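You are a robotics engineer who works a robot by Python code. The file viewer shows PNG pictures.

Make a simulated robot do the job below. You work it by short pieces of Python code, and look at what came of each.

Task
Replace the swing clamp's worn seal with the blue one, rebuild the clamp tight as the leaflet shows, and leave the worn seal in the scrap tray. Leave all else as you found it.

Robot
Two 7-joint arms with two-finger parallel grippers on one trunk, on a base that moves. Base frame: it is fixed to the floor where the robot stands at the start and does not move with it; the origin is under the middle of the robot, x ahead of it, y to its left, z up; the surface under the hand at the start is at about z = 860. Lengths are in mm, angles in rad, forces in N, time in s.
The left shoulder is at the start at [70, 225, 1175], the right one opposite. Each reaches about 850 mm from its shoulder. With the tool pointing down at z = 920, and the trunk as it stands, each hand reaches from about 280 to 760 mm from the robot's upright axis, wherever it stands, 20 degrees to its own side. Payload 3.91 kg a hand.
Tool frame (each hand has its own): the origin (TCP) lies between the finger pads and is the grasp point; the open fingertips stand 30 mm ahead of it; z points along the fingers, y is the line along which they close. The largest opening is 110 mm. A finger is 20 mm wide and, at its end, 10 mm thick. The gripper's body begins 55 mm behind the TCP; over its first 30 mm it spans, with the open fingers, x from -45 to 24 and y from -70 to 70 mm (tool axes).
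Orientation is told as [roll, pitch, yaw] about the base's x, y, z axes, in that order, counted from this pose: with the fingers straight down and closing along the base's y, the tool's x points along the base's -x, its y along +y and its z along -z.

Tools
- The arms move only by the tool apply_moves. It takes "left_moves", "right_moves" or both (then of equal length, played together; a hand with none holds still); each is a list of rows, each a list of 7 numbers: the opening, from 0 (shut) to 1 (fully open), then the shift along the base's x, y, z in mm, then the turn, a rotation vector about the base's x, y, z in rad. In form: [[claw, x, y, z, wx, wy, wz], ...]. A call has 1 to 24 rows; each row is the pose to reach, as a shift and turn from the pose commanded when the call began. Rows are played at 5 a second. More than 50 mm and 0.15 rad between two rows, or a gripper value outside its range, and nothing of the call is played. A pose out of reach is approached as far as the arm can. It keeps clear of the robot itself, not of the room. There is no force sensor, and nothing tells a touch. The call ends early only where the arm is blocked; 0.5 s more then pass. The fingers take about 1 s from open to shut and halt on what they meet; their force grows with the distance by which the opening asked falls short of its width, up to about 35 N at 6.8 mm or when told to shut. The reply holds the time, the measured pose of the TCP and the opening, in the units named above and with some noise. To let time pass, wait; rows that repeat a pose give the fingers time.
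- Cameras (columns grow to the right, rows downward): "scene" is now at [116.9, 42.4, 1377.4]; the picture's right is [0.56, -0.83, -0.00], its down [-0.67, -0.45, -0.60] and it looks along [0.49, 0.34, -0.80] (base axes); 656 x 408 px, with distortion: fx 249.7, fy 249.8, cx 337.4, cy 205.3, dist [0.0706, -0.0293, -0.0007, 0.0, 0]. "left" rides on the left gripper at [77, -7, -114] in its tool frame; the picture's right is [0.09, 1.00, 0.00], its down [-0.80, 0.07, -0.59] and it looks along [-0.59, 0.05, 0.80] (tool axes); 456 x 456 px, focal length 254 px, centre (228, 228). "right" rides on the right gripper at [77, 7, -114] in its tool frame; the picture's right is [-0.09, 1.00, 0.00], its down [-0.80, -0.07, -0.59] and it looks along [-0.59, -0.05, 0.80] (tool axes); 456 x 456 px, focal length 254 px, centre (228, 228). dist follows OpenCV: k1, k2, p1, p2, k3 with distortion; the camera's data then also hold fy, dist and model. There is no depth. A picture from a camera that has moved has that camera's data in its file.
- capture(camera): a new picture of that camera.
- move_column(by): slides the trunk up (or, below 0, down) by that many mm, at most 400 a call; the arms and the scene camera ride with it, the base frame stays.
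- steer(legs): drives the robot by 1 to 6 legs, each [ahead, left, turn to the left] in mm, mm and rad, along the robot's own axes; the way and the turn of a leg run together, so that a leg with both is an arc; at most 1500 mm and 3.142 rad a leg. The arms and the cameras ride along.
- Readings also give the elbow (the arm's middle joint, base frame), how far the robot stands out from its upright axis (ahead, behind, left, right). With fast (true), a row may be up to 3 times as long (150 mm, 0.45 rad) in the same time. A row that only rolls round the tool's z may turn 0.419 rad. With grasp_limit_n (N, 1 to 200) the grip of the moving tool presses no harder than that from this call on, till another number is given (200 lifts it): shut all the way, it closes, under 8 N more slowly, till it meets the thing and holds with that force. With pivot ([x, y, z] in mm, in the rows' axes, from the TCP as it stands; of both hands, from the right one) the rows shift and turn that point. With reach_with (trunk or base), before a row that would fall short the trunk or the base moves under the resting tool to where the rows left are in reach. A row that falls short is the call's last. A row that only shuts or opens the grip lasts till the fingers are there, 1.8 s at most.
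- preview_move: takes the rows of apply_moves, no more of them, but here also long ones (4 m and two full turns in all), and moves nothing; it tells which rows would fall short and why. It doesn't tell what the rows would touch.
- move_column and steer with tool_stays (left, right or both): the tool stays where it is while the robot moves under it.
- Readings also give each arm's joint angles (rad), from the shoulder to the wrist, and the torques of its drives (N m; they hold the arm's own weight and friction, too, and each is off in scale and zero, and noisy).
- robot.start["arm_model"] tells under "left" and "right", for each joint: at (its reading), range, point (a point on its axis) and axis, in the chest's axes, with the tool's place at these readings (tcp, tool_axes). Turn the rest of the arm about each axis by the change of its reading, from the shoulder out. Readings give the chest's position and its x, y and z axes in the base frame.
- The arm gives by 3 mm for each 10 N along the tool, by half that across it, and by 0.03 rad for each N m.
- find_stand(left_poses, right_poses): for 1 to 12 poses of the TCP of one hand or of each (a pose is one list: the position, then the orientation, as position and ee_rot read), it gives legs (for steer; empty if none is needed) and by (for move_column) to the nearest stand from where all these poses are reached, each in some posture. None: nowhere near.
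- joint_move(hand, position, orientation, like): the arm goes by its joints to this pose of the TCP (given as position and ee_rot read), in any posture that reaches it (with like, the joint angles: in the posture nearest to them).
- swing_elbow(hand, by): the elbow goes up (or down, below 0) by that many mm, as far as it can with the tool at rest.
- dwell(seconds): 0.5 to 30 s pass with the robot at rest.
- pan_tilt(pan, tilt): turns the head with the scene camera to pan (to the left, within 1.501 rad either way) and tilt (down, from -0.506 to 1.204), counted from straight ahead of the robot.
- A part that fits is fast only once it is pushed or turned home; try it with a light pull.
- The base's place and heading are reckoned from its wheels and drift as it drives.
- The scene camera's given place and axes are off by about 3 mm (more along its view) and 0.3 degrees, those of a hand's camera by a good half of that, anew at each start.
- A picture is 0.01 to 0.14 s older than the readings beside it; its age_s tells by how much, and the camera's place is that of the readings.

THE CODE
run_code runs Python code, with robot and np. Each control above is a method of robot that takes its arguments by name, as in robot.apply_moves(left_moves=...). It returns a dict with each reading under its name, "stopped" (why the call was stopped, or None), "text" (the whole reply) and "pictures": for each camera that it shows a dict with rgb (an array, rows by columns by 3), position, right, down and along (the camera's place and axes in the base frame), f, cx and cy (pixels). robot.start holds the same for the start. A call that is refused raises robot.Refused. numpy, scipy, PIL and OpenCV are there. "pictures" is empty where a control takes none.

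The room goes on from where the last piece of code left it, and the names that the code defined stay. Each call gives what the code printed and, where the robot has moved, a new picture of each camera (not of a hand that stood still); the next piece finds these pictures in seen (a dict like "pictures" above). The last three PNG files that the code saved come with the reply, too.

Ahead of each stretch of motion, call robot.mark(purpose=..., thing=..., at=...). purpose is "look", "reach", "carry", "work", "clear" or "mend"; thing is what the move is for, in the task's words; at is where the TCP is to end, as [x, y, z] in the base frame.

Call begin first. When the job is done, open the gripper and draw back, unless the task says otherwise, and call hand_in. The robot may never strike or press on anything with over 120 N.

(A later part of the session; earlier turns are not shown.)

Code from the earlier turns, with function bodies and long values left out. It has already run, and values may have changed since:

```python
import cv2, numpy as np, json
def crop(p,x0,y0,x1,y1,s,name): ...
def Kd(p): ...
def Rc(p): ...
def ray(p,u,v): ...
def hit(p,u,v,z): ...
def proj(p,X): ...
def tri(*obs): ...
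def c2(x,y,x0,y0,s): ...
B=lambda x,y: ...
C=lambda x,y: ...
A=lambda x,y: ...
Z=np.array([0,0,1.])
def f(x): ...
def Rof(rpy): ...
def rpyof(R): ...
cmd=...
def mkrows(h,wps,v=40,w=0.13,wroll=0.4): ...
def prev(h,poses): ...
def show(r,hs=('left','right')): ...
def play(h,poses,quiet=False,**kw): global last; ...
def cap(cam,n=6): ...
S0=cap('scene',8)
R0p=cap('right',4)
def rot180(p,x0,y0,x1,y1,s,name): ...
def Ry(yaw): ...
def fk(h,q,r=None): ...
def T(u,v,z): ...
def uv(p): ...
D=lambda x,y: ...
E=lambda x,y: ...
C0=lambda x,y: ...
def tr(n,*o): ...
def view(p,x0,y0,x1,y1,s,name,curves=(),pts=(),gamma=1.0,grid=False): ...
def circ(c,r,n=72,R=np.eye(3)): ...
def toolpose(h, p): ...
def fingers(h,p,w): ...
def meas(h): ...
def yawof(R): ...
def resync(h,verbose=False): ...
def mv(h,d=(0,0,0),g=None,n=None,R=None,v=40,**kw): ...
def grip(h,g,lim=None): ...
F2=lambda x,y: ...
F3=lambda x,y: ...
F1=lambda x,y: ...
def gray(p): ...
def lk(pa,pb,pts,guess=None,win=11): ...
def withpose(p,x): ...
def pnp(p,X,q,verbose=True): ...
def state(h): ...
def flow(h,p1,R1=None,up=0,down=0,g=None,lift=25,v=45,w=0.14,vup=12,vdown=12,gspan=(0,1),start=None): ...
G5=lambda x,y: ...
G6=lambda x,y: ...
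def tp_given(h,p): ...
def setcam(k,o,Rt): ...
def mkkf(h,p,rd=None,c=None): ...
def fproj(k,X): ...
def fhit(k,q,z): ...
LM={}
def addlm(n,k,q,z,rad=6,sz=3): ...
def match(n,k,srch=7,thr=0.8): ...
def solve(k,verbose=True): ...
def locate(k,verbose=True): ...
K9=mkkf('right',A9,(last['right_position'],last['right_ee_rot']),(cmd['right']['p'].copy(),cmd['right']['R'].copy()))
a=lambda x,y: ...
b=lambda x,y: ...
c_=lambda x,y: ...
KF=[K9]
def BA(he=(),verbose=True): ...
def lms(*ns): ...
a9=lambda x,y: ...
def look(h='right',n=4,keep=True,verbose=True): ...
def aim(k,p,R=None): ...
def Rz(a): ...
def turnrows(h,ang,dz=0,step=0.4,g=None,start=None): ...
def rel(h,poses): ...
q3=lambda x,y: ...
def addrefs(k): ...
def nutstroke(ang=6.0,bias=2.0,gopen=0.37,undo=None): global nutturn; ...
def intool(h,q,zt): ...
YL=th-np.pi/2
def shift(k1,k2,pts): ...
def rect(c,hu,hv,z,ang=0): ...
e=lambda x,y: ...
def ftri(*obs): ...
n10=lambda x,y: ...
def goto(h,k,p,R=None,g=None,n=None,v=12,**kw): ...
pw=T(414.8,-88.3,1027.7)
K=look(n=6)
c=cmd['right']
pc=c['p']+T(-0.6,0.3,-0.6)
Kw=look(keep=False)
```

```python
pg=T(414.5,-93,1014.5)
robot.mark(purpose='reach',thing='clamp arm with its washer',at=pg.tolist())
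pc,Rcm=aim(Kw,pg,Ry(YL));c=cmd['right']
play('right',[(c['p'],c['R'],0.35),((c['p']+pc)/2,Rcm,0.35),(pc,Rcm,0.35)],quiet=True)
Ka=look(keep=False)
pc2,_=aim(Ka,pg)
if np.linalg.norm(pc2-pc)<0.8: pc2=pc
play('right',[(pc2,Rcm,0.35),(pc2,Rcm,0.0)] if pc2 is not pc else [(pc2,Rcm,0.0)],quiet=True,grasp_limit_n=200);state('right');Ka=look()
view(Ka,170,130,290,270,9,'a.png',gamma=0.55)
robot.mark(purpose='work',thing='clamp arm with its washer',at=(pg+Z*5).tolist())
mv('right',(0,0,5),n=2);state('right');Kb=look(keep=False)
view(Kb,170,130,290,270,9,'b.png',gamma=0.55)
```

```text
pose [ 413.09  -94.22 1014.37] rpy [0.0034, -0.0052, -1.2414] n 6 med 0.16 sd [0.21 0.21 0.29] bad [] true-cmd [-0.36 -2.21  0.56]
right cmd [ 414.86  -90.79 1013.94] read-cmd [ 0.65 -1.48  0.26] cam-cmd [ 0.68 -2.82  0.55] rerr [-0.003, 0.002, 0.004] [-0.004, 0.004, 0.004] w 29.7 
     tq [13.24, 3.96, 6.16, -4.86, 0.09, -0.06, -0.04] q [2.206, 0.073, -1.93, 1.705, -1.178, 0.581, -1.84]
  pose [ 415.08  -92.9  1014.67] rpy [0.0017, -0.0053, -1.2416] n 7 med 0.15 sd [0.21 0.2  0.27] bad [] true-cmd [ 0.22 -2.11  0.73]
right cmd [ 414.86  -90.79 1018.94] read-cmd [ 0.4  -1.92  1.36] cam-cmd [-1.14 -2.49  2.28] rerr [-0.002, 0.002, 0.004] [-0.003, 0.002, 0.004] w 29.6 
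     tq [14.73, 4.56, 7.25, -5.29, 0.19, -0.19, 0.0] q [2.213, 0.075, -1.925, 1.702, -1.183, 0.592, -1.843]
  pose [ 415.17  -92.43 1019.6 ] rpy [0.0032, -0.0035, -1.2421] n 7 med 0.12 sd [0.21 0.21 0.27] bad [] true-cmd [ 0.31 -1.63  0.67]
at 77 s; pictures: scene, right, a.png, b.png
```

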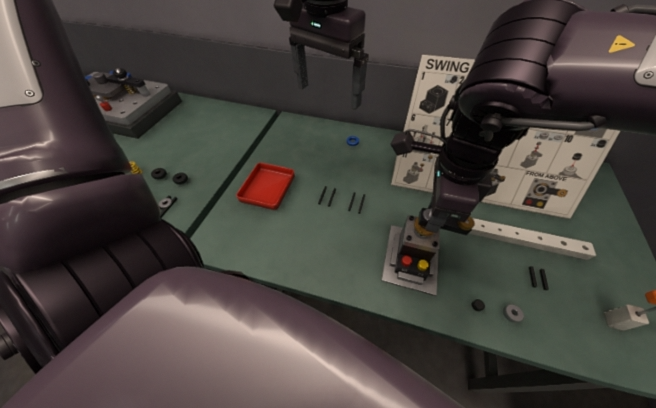

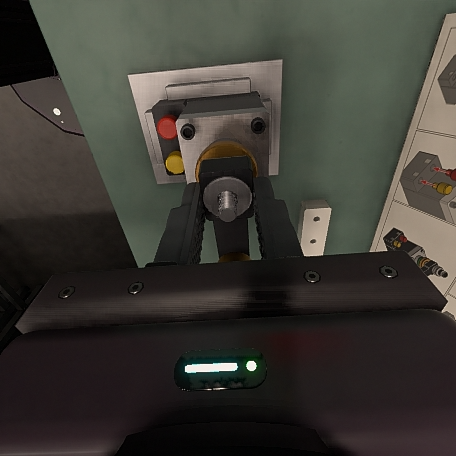

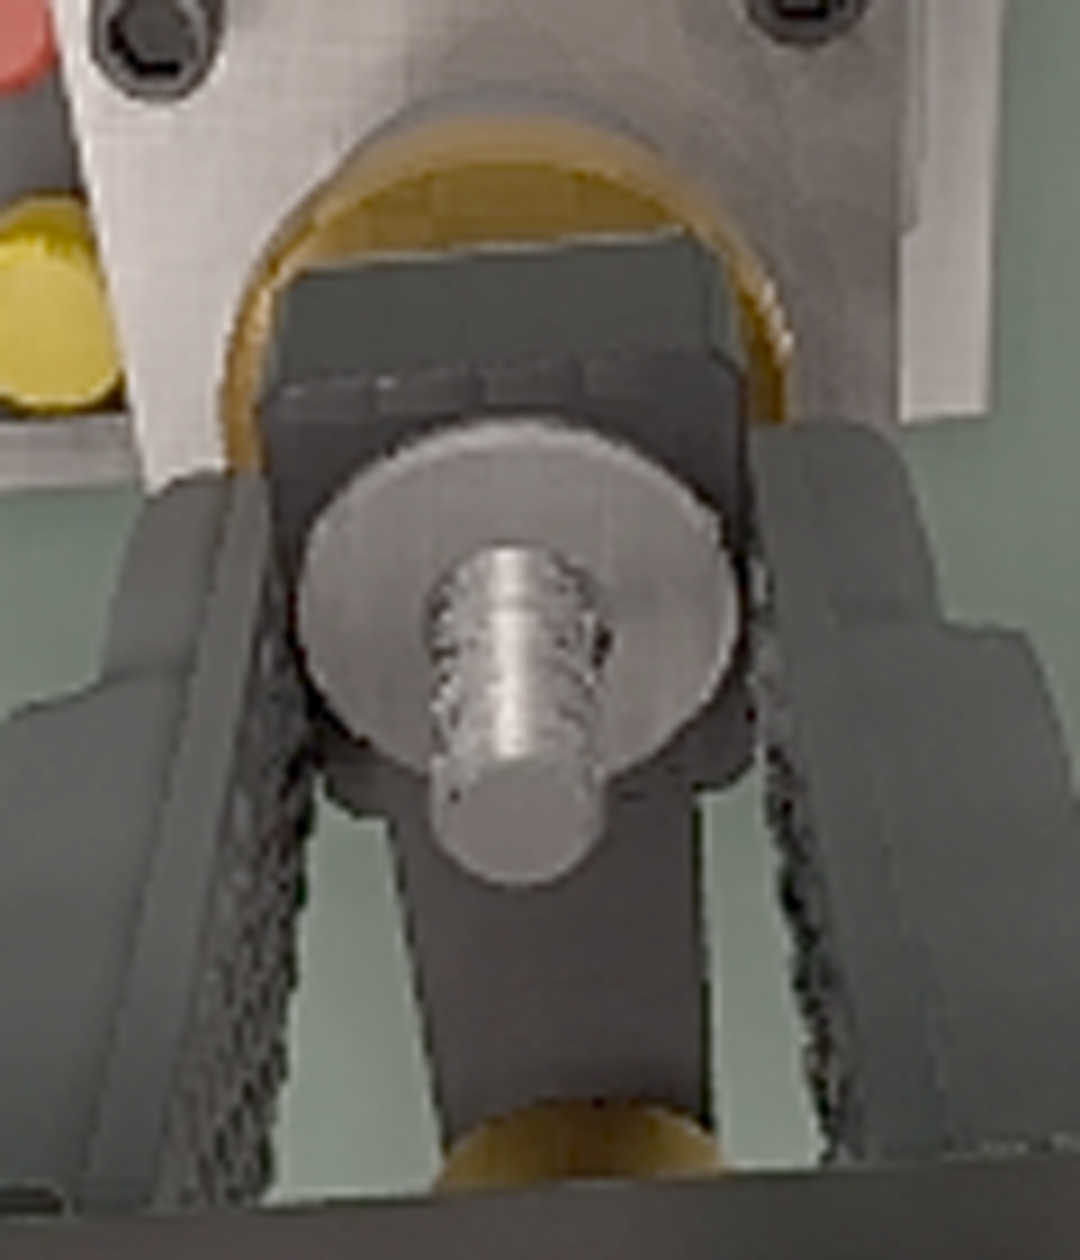

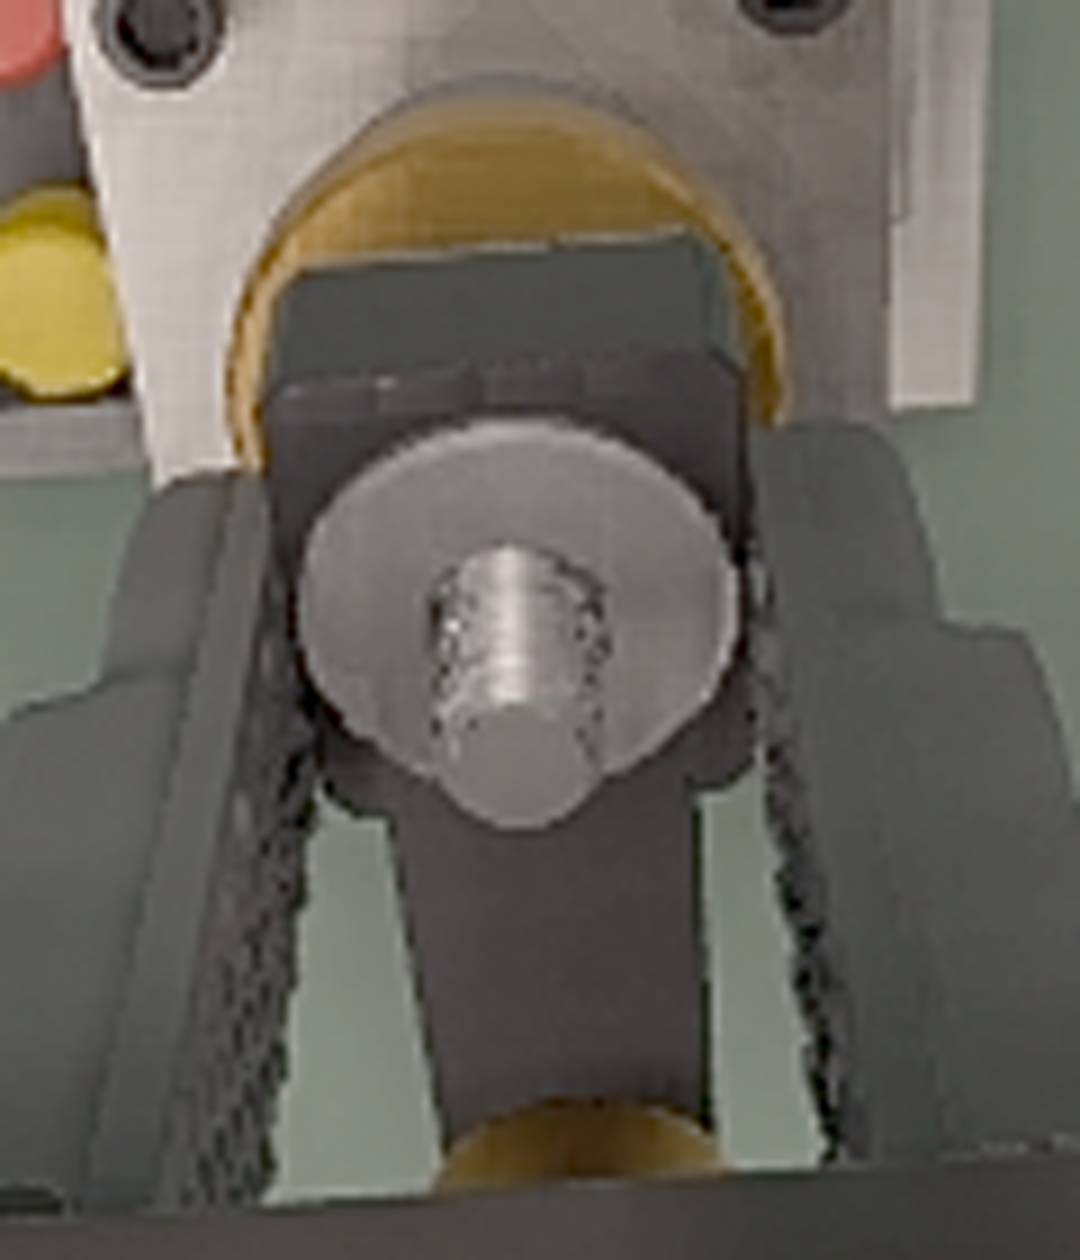

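```python
e=lambda x,y:c2(x,y,170,130,9)
for zt in(15,16,17,18): print('top edge',zt,intool('right',e(500,367),zt), 'washer',intool('right',e(520,428),zt-2.5),intool('right',e(298,610),zt-2.5),intool('right',e(738,590),zt-2.5))
for zt in(32,33,34,35): print('bottom edge',zt,intool('right',e(500,250),zt))
KARM0=Ka
pt=T(515.1,-337.1,914.5)
robot.mark(purpose='carry',thing='clamp arm with its washer',at=pt.tolist())
off=Kb['o']-Kb['cmd'][0]
poses=flow('right',pt+Z*22-off,up=48,down=14,lift=12,v=28,vup=10,vdown=8)
r=prev('right',poses)
if 'every' in r['text']:
    play('right',poses,quiet=True);state('right')
    k=look(keep=False);view(k,0,0,456,280,3,'b.png',gamma=0.6,pts=[LM[n]['X'] for n in LM])
    Sx=cap('scene',4);view(Sx,395,190,485,280,12,'a.png',gamma=0.6);view(Sx,510,190,630,290,10,'c.png',gamma=0.6)
```

```text
top edge 15 [22.2   0.93 15.  ] washer [19.33  1.87 12.5 ] [  8.26 -13.11  12.5 ] [ 7.23 14.44 12.5 ]
top edge 16 [21.77  0.88 16.  ] washer [18.87  1.83 13.5 ] [  7.71 -13.27  13.5 ] [ 6.67 14.5  13.5 ]
top edge 17 [21.33  0.83 17.  ] washer [18.4   1.79 14.5 ] [  7.16 -13.43  14.5 ] [ 6.11 14.56 14.5 ]
top edge 18 [20.9   0.78 18.  ] washer [17.94  1.75 15.5 ] [  6.61 -13.59  15.5 ] [ 5.55 14.61 15.5 ]
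bottom edge 32 [22.95  0.88 32.  ]
bottom edge 33 [22.57  0.83 33.  ]
bottom edge 34 [22.19  0.79 34.  ]
bottom edge 35 [21.81  0.75 35.  ]
every row is in reach
right cmd [ 514.79 -335.47  935.83] read-cmd [ 0.36 -1.89 -1.13] cam-cmd [ 1.71 -3.8   1.18] rerr [-0.002, 0.002, 0.004] [-0.003, 0.002, 0.004] w 29.6 
     tq [19.99, 0.57, 6.66, -4.72, 0.1, -0.1, 0.04] q [2.007, 0.29, -2.299, 1.271, -1.112, 0.564, -2.512]
  pose [ 515.42 -338.13  934.83] rpy [0.0019, -0.0036, -1.2414] n 3 med 0.54 sd [0.19 0.16 0.59] bad ['r1'] true-cmd [ 0.62 -2.66 -1.  ]
at 82 s; pictures: scene, right, b.png, a.png, c.png
```

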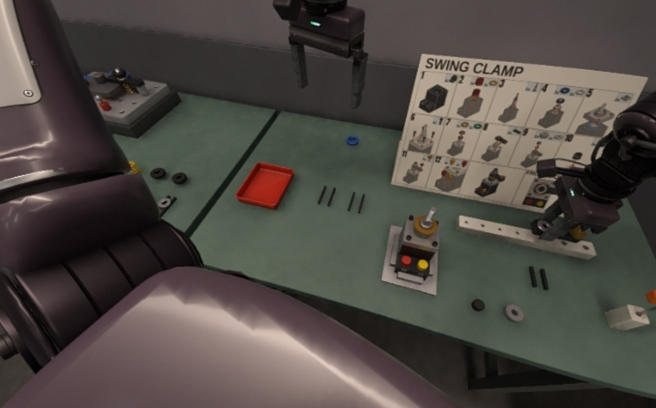

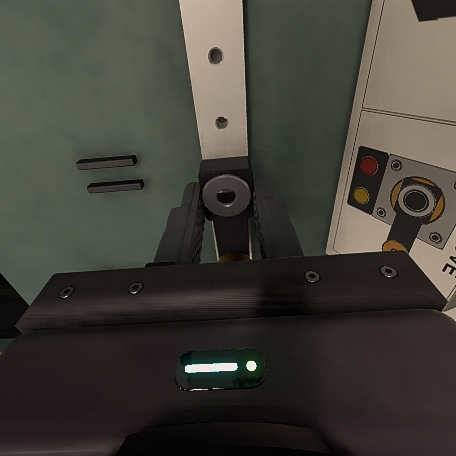

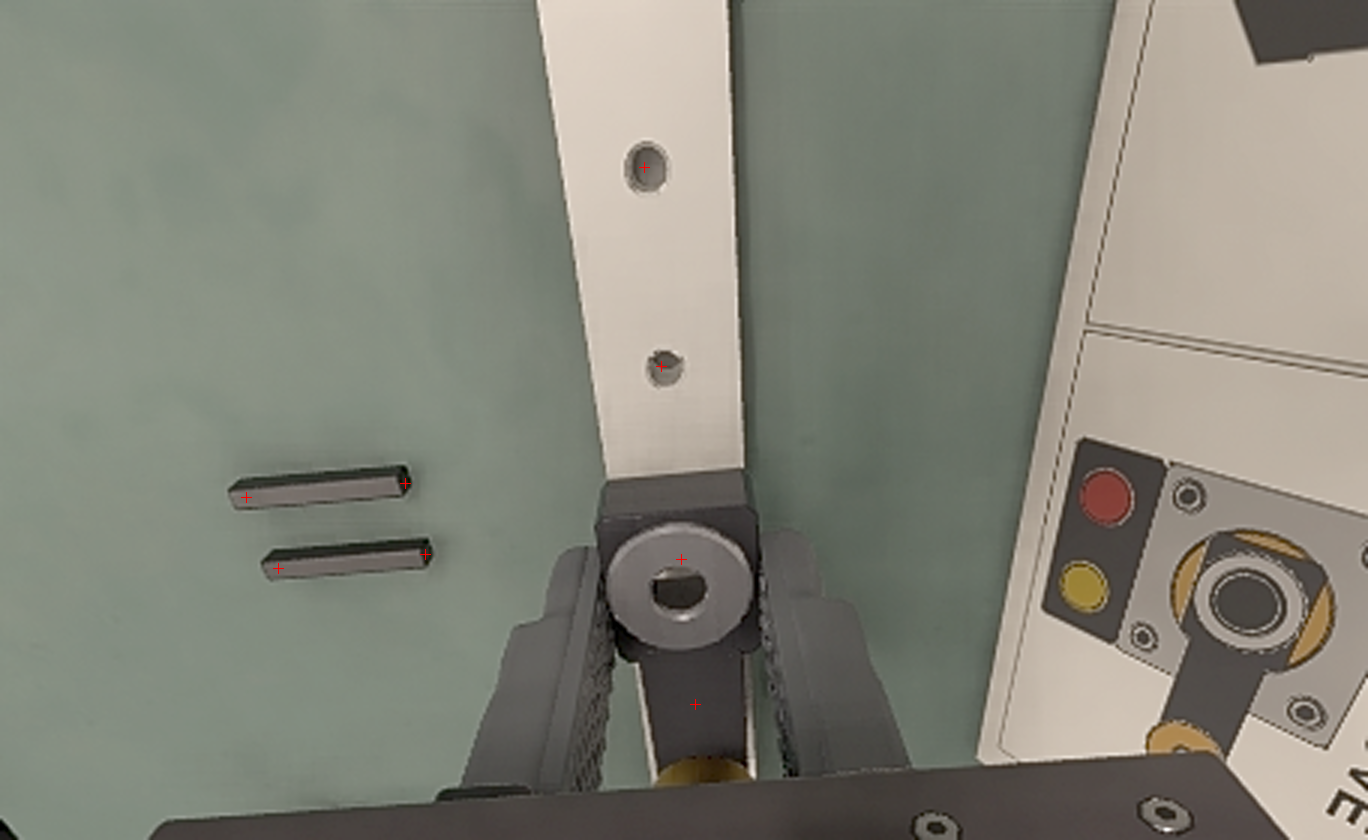

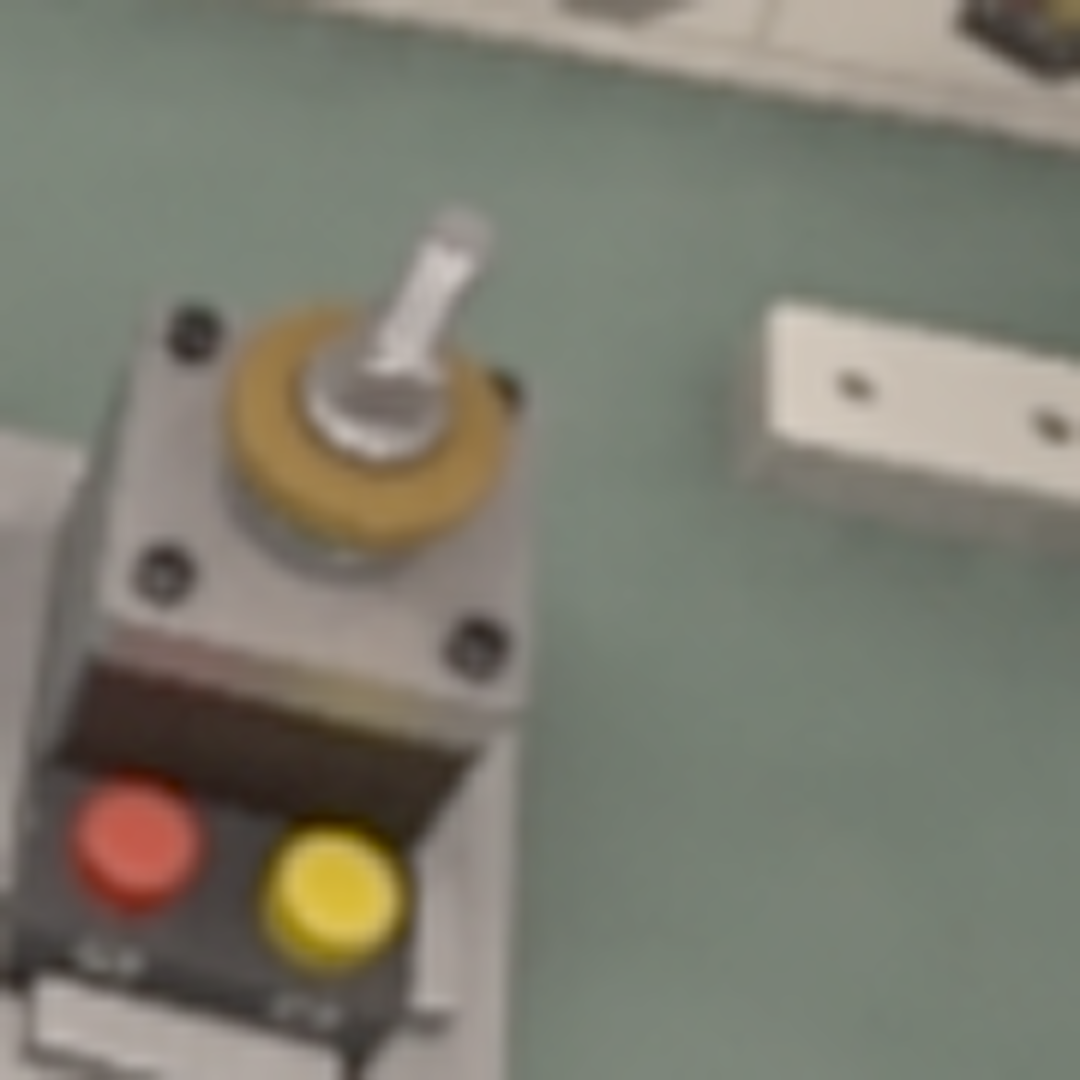

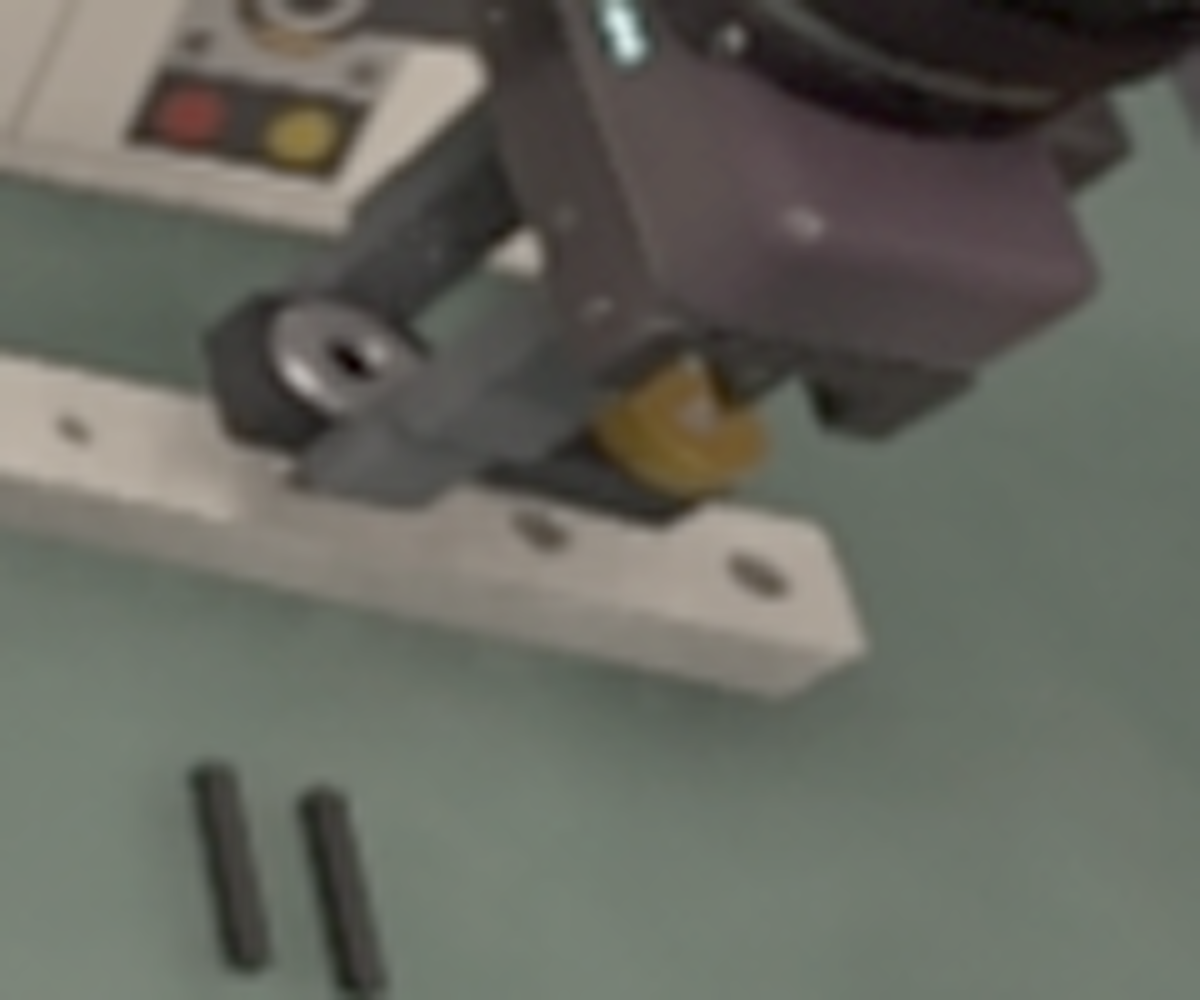

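```python
k0=k
mv('right',(0.2,1.0,-14),n=2);state('right');k1=look(keep=False)
pp=[(226,196),(225,172),(234,254)]
print(shift(k0,k1,pp))
if np.abs(shift(k0,k1,pp)).max()<0.6:
    mv('right',(0,0,-5.8),n=2);state('right');k2=look(keep=False);print(shift(k0,k2,pp))
    view(k2,170,100,290,270,7,'a.png',gamma=0.55)
```

```text
right cmd [ 514.99 -334.47  921.83] read-cmd [ 0.44 -2.03  3.07] cam-cmd [ 0.06 -3.97  5.25] rerr [-0.008, -0.002, 0.004] [-0.01, -0.003, 0.003] w 29.6 
     tq [16.66, -0.45, 4.93, -4.39, 0.32, 0.08, -0.04] q [1.986, 0.281, -2.302, 1.264, -1.1, 0.545, -2.503]
  pose [ 515.8  -336.98  924.66] rpy [0.0044, -0.0113, -1.2422] n 3 med 0.53 sd [0.18 0.15 0.57] bad ['r1'] true-cmd [ 0.81 -2.51  2.82]
[[-41.86  14.06]
 [ -0.2   -0.12]
 [  0.34  -0.09]]
at 83 s; pictures: scene, right
```

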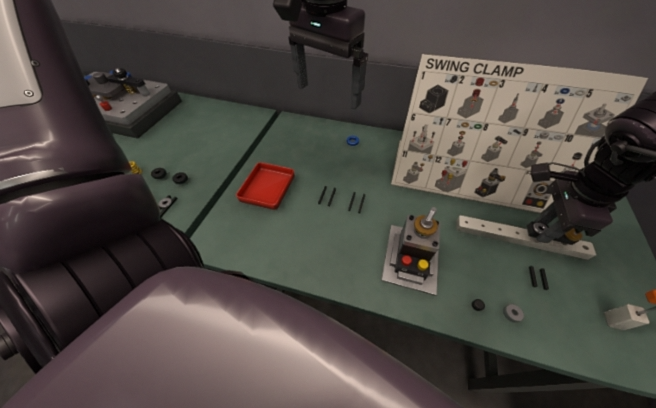

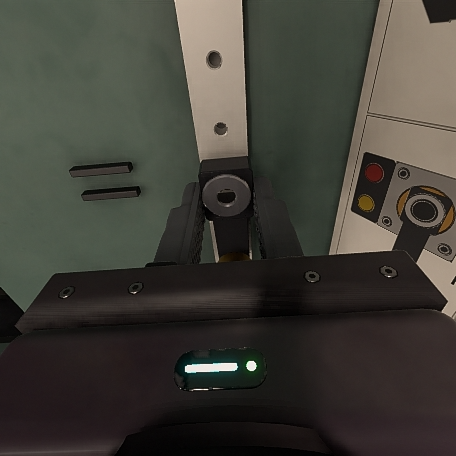

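```python
Sy=cap('scene',10);view(Sy,545,215,605,265,20,'a.png',gamma=0.6);view(Sx,545,215,605,265,20,'b.png',gamma=0.6)
view(k1,190,30,260,270,5,'c.png',gamma=0.6,pts=[LM[n]['X'] for n in('h2','h3','h4','h5','h6')])
print(k1['obs'].keys())
for n in('h2','h3','h5','h6'):
    X=LM[n]['X']
    pass
b=lambda x,y:np.array(c2(x,y,0,110,7))
for nm,a_,b_ in(('h6',(90,755),(156,780)),('h5',(317,745),(366,758)),('h4',(541,729),(581,740))):
    P_=fhit(K9,np.array([b(*a_),b(*b_)]),880);print(nm,np.linalg.norm(P_[0]-P_[1]))
```

```text
dict_keys(['h4', 'h3', 'r1'])
h6 11.823013650482856
h5 8.943353702671303
h4 7.429688508918326
at 83 s; pictures: a.png, b.png, c.png
```

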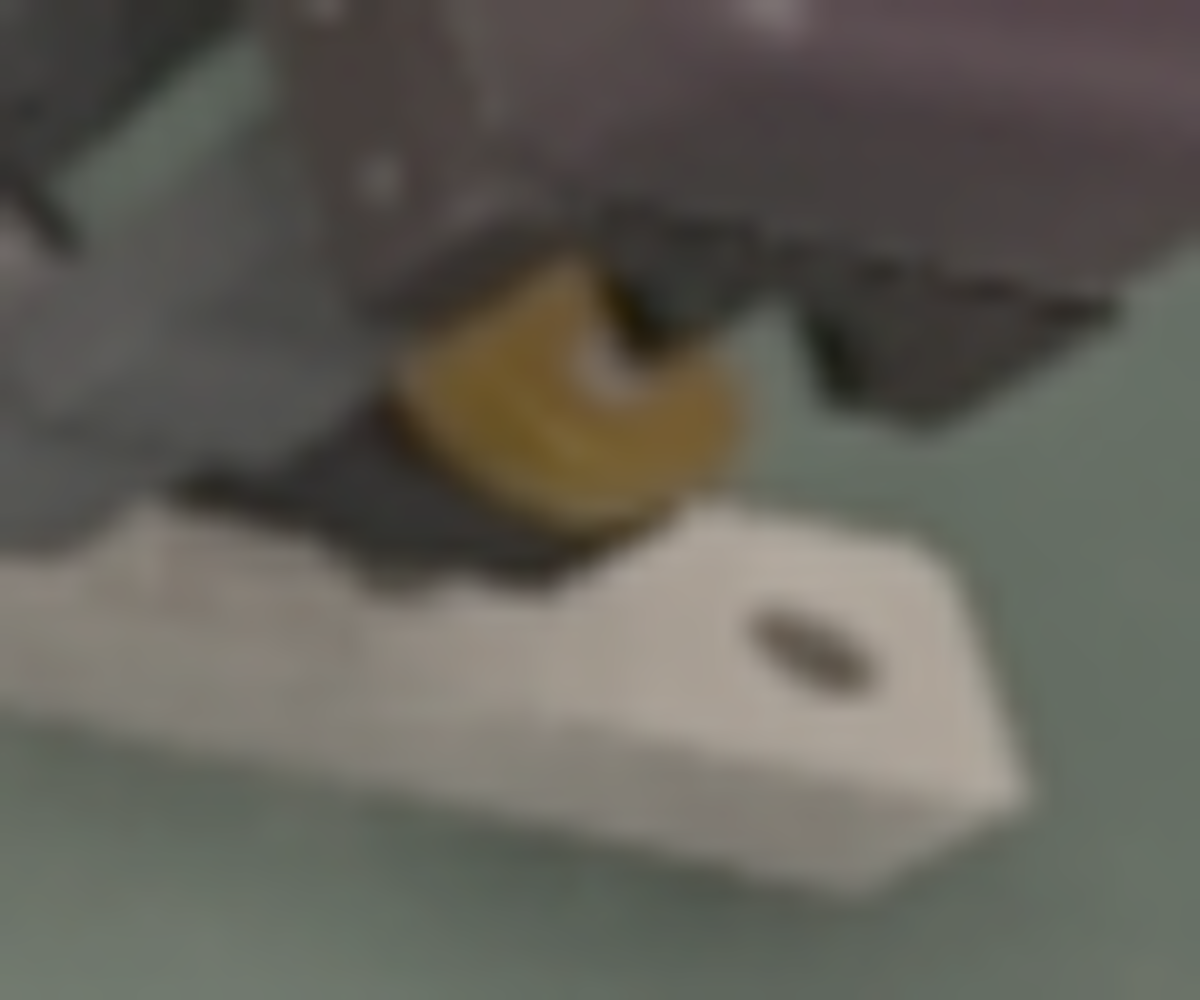

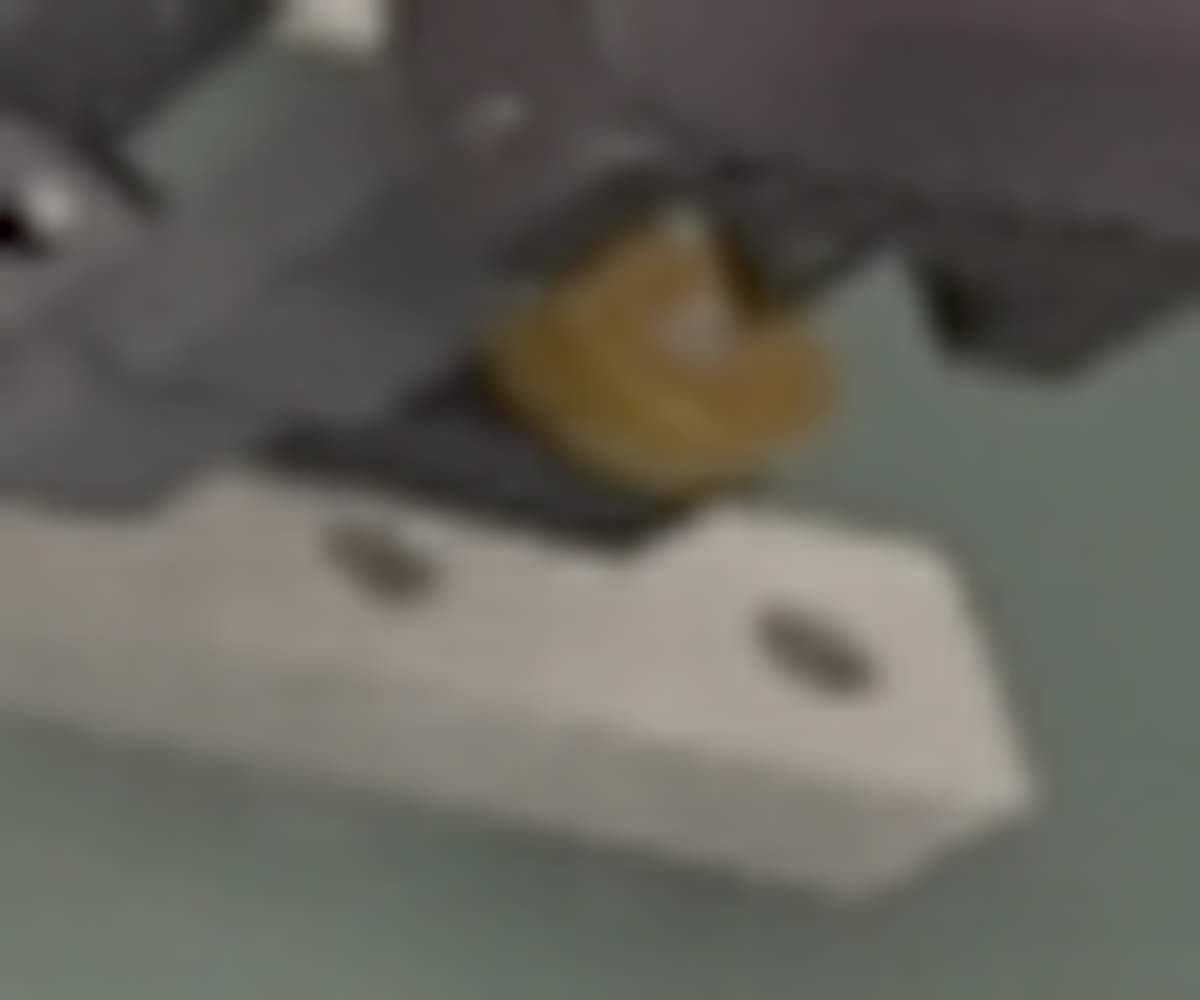

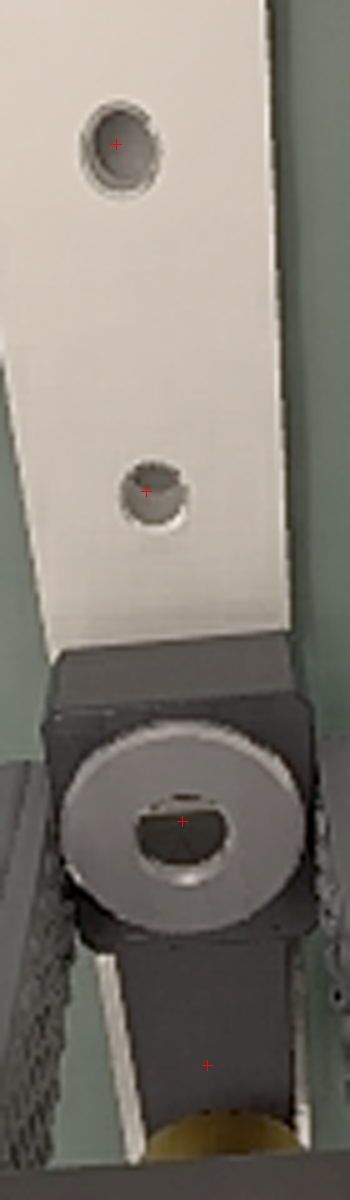

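```python
s20=lambda x,y:c2(x,y,545,215,20)
print('h6',uv(hit(Sx,*s20(380,563),879.7)),'h7',uv(hit(Sx,*s20(818,652),879.7)),uv(hit(Sy,*s20(815,652),879.7)))
print('knob',uv(hit(Sx,*s20(697,322),934.8-8.9)),uv(hit(Sy,*s20(615,365),924.7-8.5)))
print('S0 knob',uv(hit(S0,*E(961,326)[1:],1005.7)),'sFR',uv(hit(S0,*E(650,535)[1:],953.2)))
e5=lambda x,y:np.array(c2(x,y,190,30,5))
print([uv(p) for p in fhit(k1,np.array([e5(121,148),e5(154,494),e5(2,370),e5(274,370),e5(98,960),e5(302,960),e5(132,1150),e5(306,1150)]),879.7)])
for zt in (17,): print([intool('right',e5(*q),zt) for q in((112,960),(298,960),(142,1130),(297,1100))])
print([intool('right',e5(*q),10) for q in((143,1155),(305,1140),(222,1112))])
```

```text
h6 [ 514.91 -393.34  879.7 ] h7 [ 515.46 -434.27  879.7 ] [ 515.3  -434.17  879.7 ]
knob [ 517.24 -392.67  925.9 ] [ 517.72 -392.1   916.2 ]
S0 knob [ 415.5  -146.22 1005.7 ] sFR [ 392.26 -111.14  953.2 ]
[array([ 514.95, -266.57,  879.7 ]), array([ 514.95, -301.26,  879.7 ]), array([ 499.13, -286.33,  879.7 ]), array([ 529.84, -288.85,  879.7 ]), array([ 499.72, -368.74,  879.7 ]), array([ 530.66, -371.4 ,  879.7 ]), array([ 500.53, -408.87,  879.7 ]), array([ 530.2 , -411.48,  879.7 ])]
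[array([-11.89, -10.56,  17.  ]), array([-13.96,  12.61,  17.  ]), array([-40.73, -10.01,  17.  ]), array([-37.15,  11.57,  17.  ])]
[array([-38.84,  -9.46,  10.  ]), array([-38.06,  12.11,  10.  ]), array([-32.17,   1.58,  10.  ])]
at 83 s; pictures: none, as the robot has not moved
```

```python
c=cmd['right']
play('right',[(c['p']+T(-1.0,-0.2,3),c['R'],0),(c['p']+T(-2.1,-0.5,2.5),c['R'],0),(c['p']+T(-2.1,-0.5,-1.0),c['R'],0)],quiet=True);state('right');k2=look(keep=False)
view(k2,190,30,260,270,5,'c.png',gamma=0.6,pts=[LM[n]['X'] for n in('h2','h3','h4','h5','h6')])
```

```text
right cmd [ 512.89 -334.97  920.83] read-cmd [ 1.03 -3.24 -1.43] cam-cmd [ 1.22 -3.4   1.04] rerr [-0.002, 0.002, 0.003] [-0.006, 0.002, 0.004] w 29.6 
     tq [19.87, -0.38, 7.86, -4.12, 0.44, 0.49, 0.05] q [1.984, 0.293, -2.302, 1.279, -1.094, 0.538, -2.499]
  pose [ 513.41 -338.96  919.16] rpy [0.0017, -0.0053, -1.2408] n 3 med 0.99 sd [0.17 0.13 0.52] bad ['h4', 'r1'] true-cmd [ 0.51 -3.99 -1.67]
at 84 s; pictures: scene, right, c.png
```

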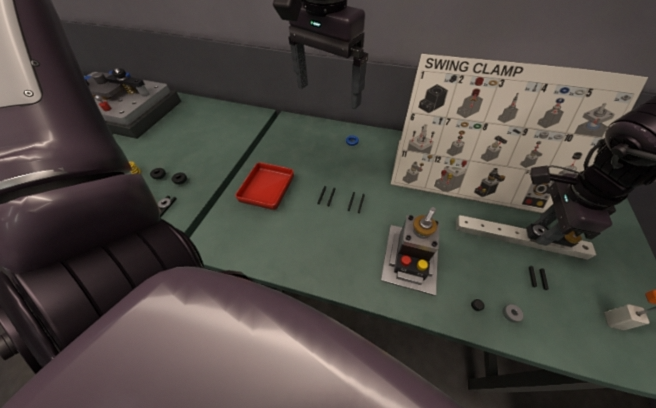

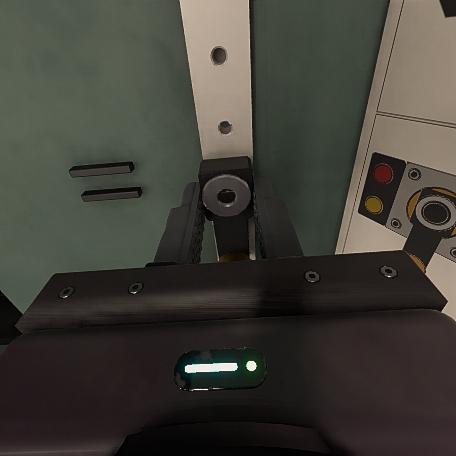

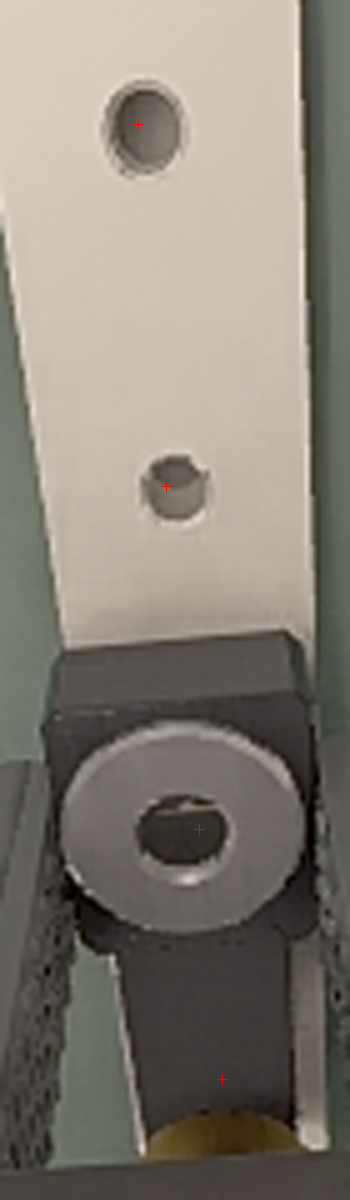

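```python
mv('right',(0.3,0.3,-5.0),n=2);state('right');k3=look(keep=False)
print(shift(k2,k3,[(219,55),(225,128),(225,172),(234,254)]))
view(k3,170,100,290,270,7,'a.png',gamma=0.55)
```

```text
right cmd [ 513.19 -334.67  915.83] read-cmd [ 0.06 -3.64  0.27] cam-cmd [-1.28 -5.    1.47] rerr [-0.006, -0.002, 0.003] [-0.01, 0.0, 0.004] w 29.7 
     tq [18.22, -1.16, 7.18, -3.84, 0.61, 0.64, 0.06] q [1.976, 0.293, -2.302, 1.281, -1.089, 0.525, -2.496]
  pose [ 513.28 -338.87  914.71] rpy [0.0044, -0.0096, -1.2406] n 3 med 0.52 sd [0.15 0.12 0.42] bad ['h4'] true-cmd [ 0.08 -4.21 -1.12]
[[-0.18  0.77]
 [ 0.33  2.02]
 [-0.13 -0.05]
 [ 0.1   0.18]]
at 85 s; pictures: scene, right, a.png
```

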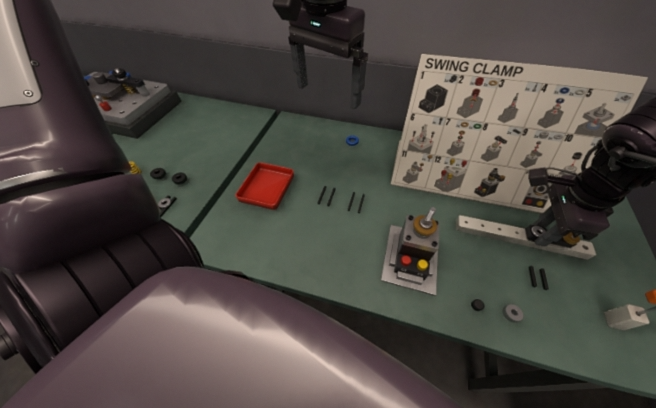

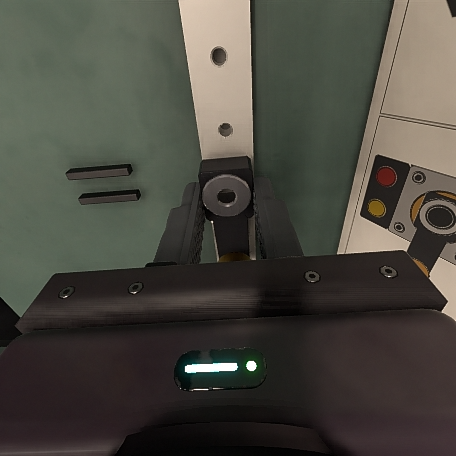

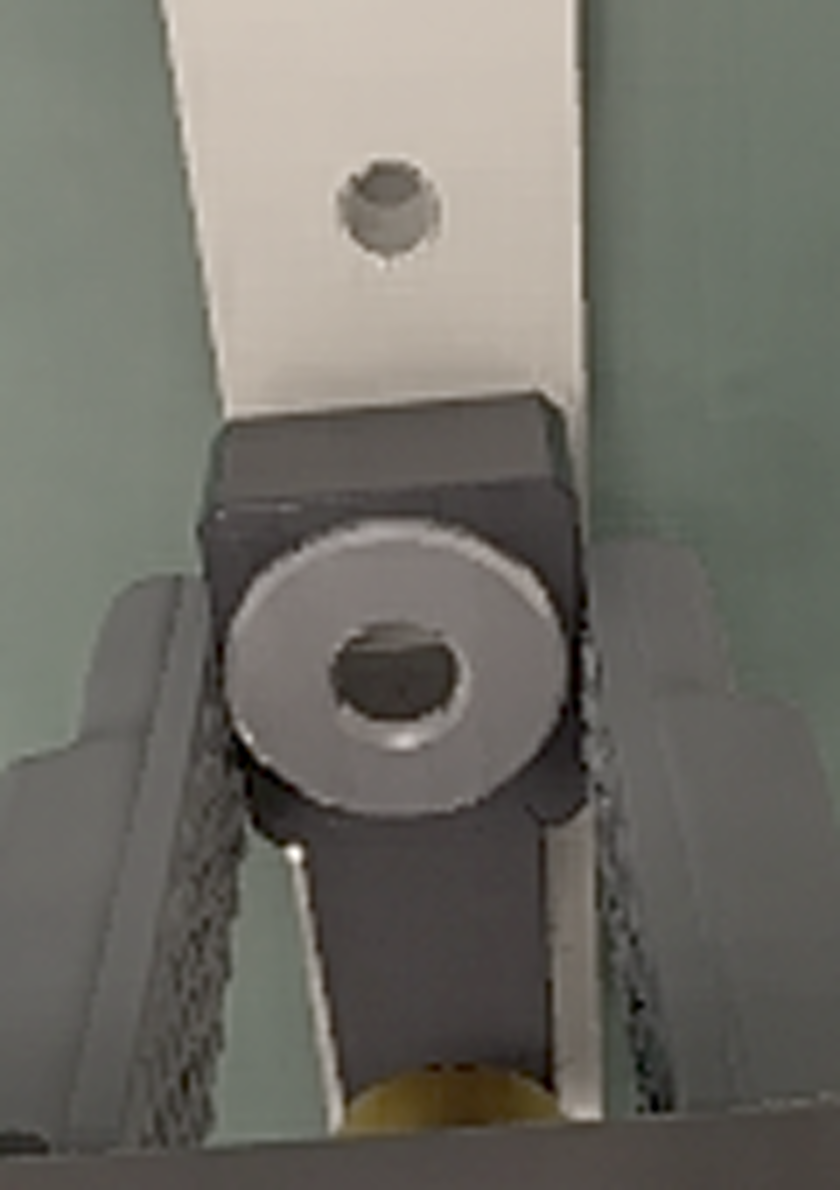

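```python
robot.mark(purpose='clear',thing='clamp arm with its washer',at=k3['o'].tolist())
grip('right',0.42);state('right');k4=look(keep=False)
print(shift(k3,k4,[(219,55),(225,128),(225,172),(234,254),(226,183)]))
view(k4,170,100,290,270,7,'a.png',gamma=0.55)
ARMcmd=(cmd['right']['p'].copy(),cmd['right']['R'].copy());KARM1=k3;KARM2=k4
view(Sx,580,260,656,350,12,'b.png',gamma=0.6)
view(R0p,0,100,130,200,10,'c.png',gamma=0.6)
```

```text
right cmd [ 513.19 -334.67  915.83] read-cmd [ 1.14 -1.36 -0.63] cam-cmd [-1.48 -2.03  0.66] rerr [0.003, -0.003, 0.004] [0.001, -0.002, 0.005] w 46.7 
     tq [18.24, 0.37, 5.97, -4.11, 0.17, 0.1, -0.02] q [1.974, 0.3, -2.297, 1.286, -1.08, 0.524, -2.492]
  pose [ 513.19 -336.62  914.62] rpy [0.008, -0.0008, -1.2411] n 3 med 0.76 sd [0.17 0.13 0.56] bad ['r1'] true-cmd [ 0.   -1.95 -1.21]
[[  0.52   6.2 ]
 [ -0.04   4.8 ]
 [  0.05   4.19]
 [ -0.34   4.21]
 [-36.91 -10.44]]
at 85 s; pictures: scene, right, a.png, b.png, c.png
```

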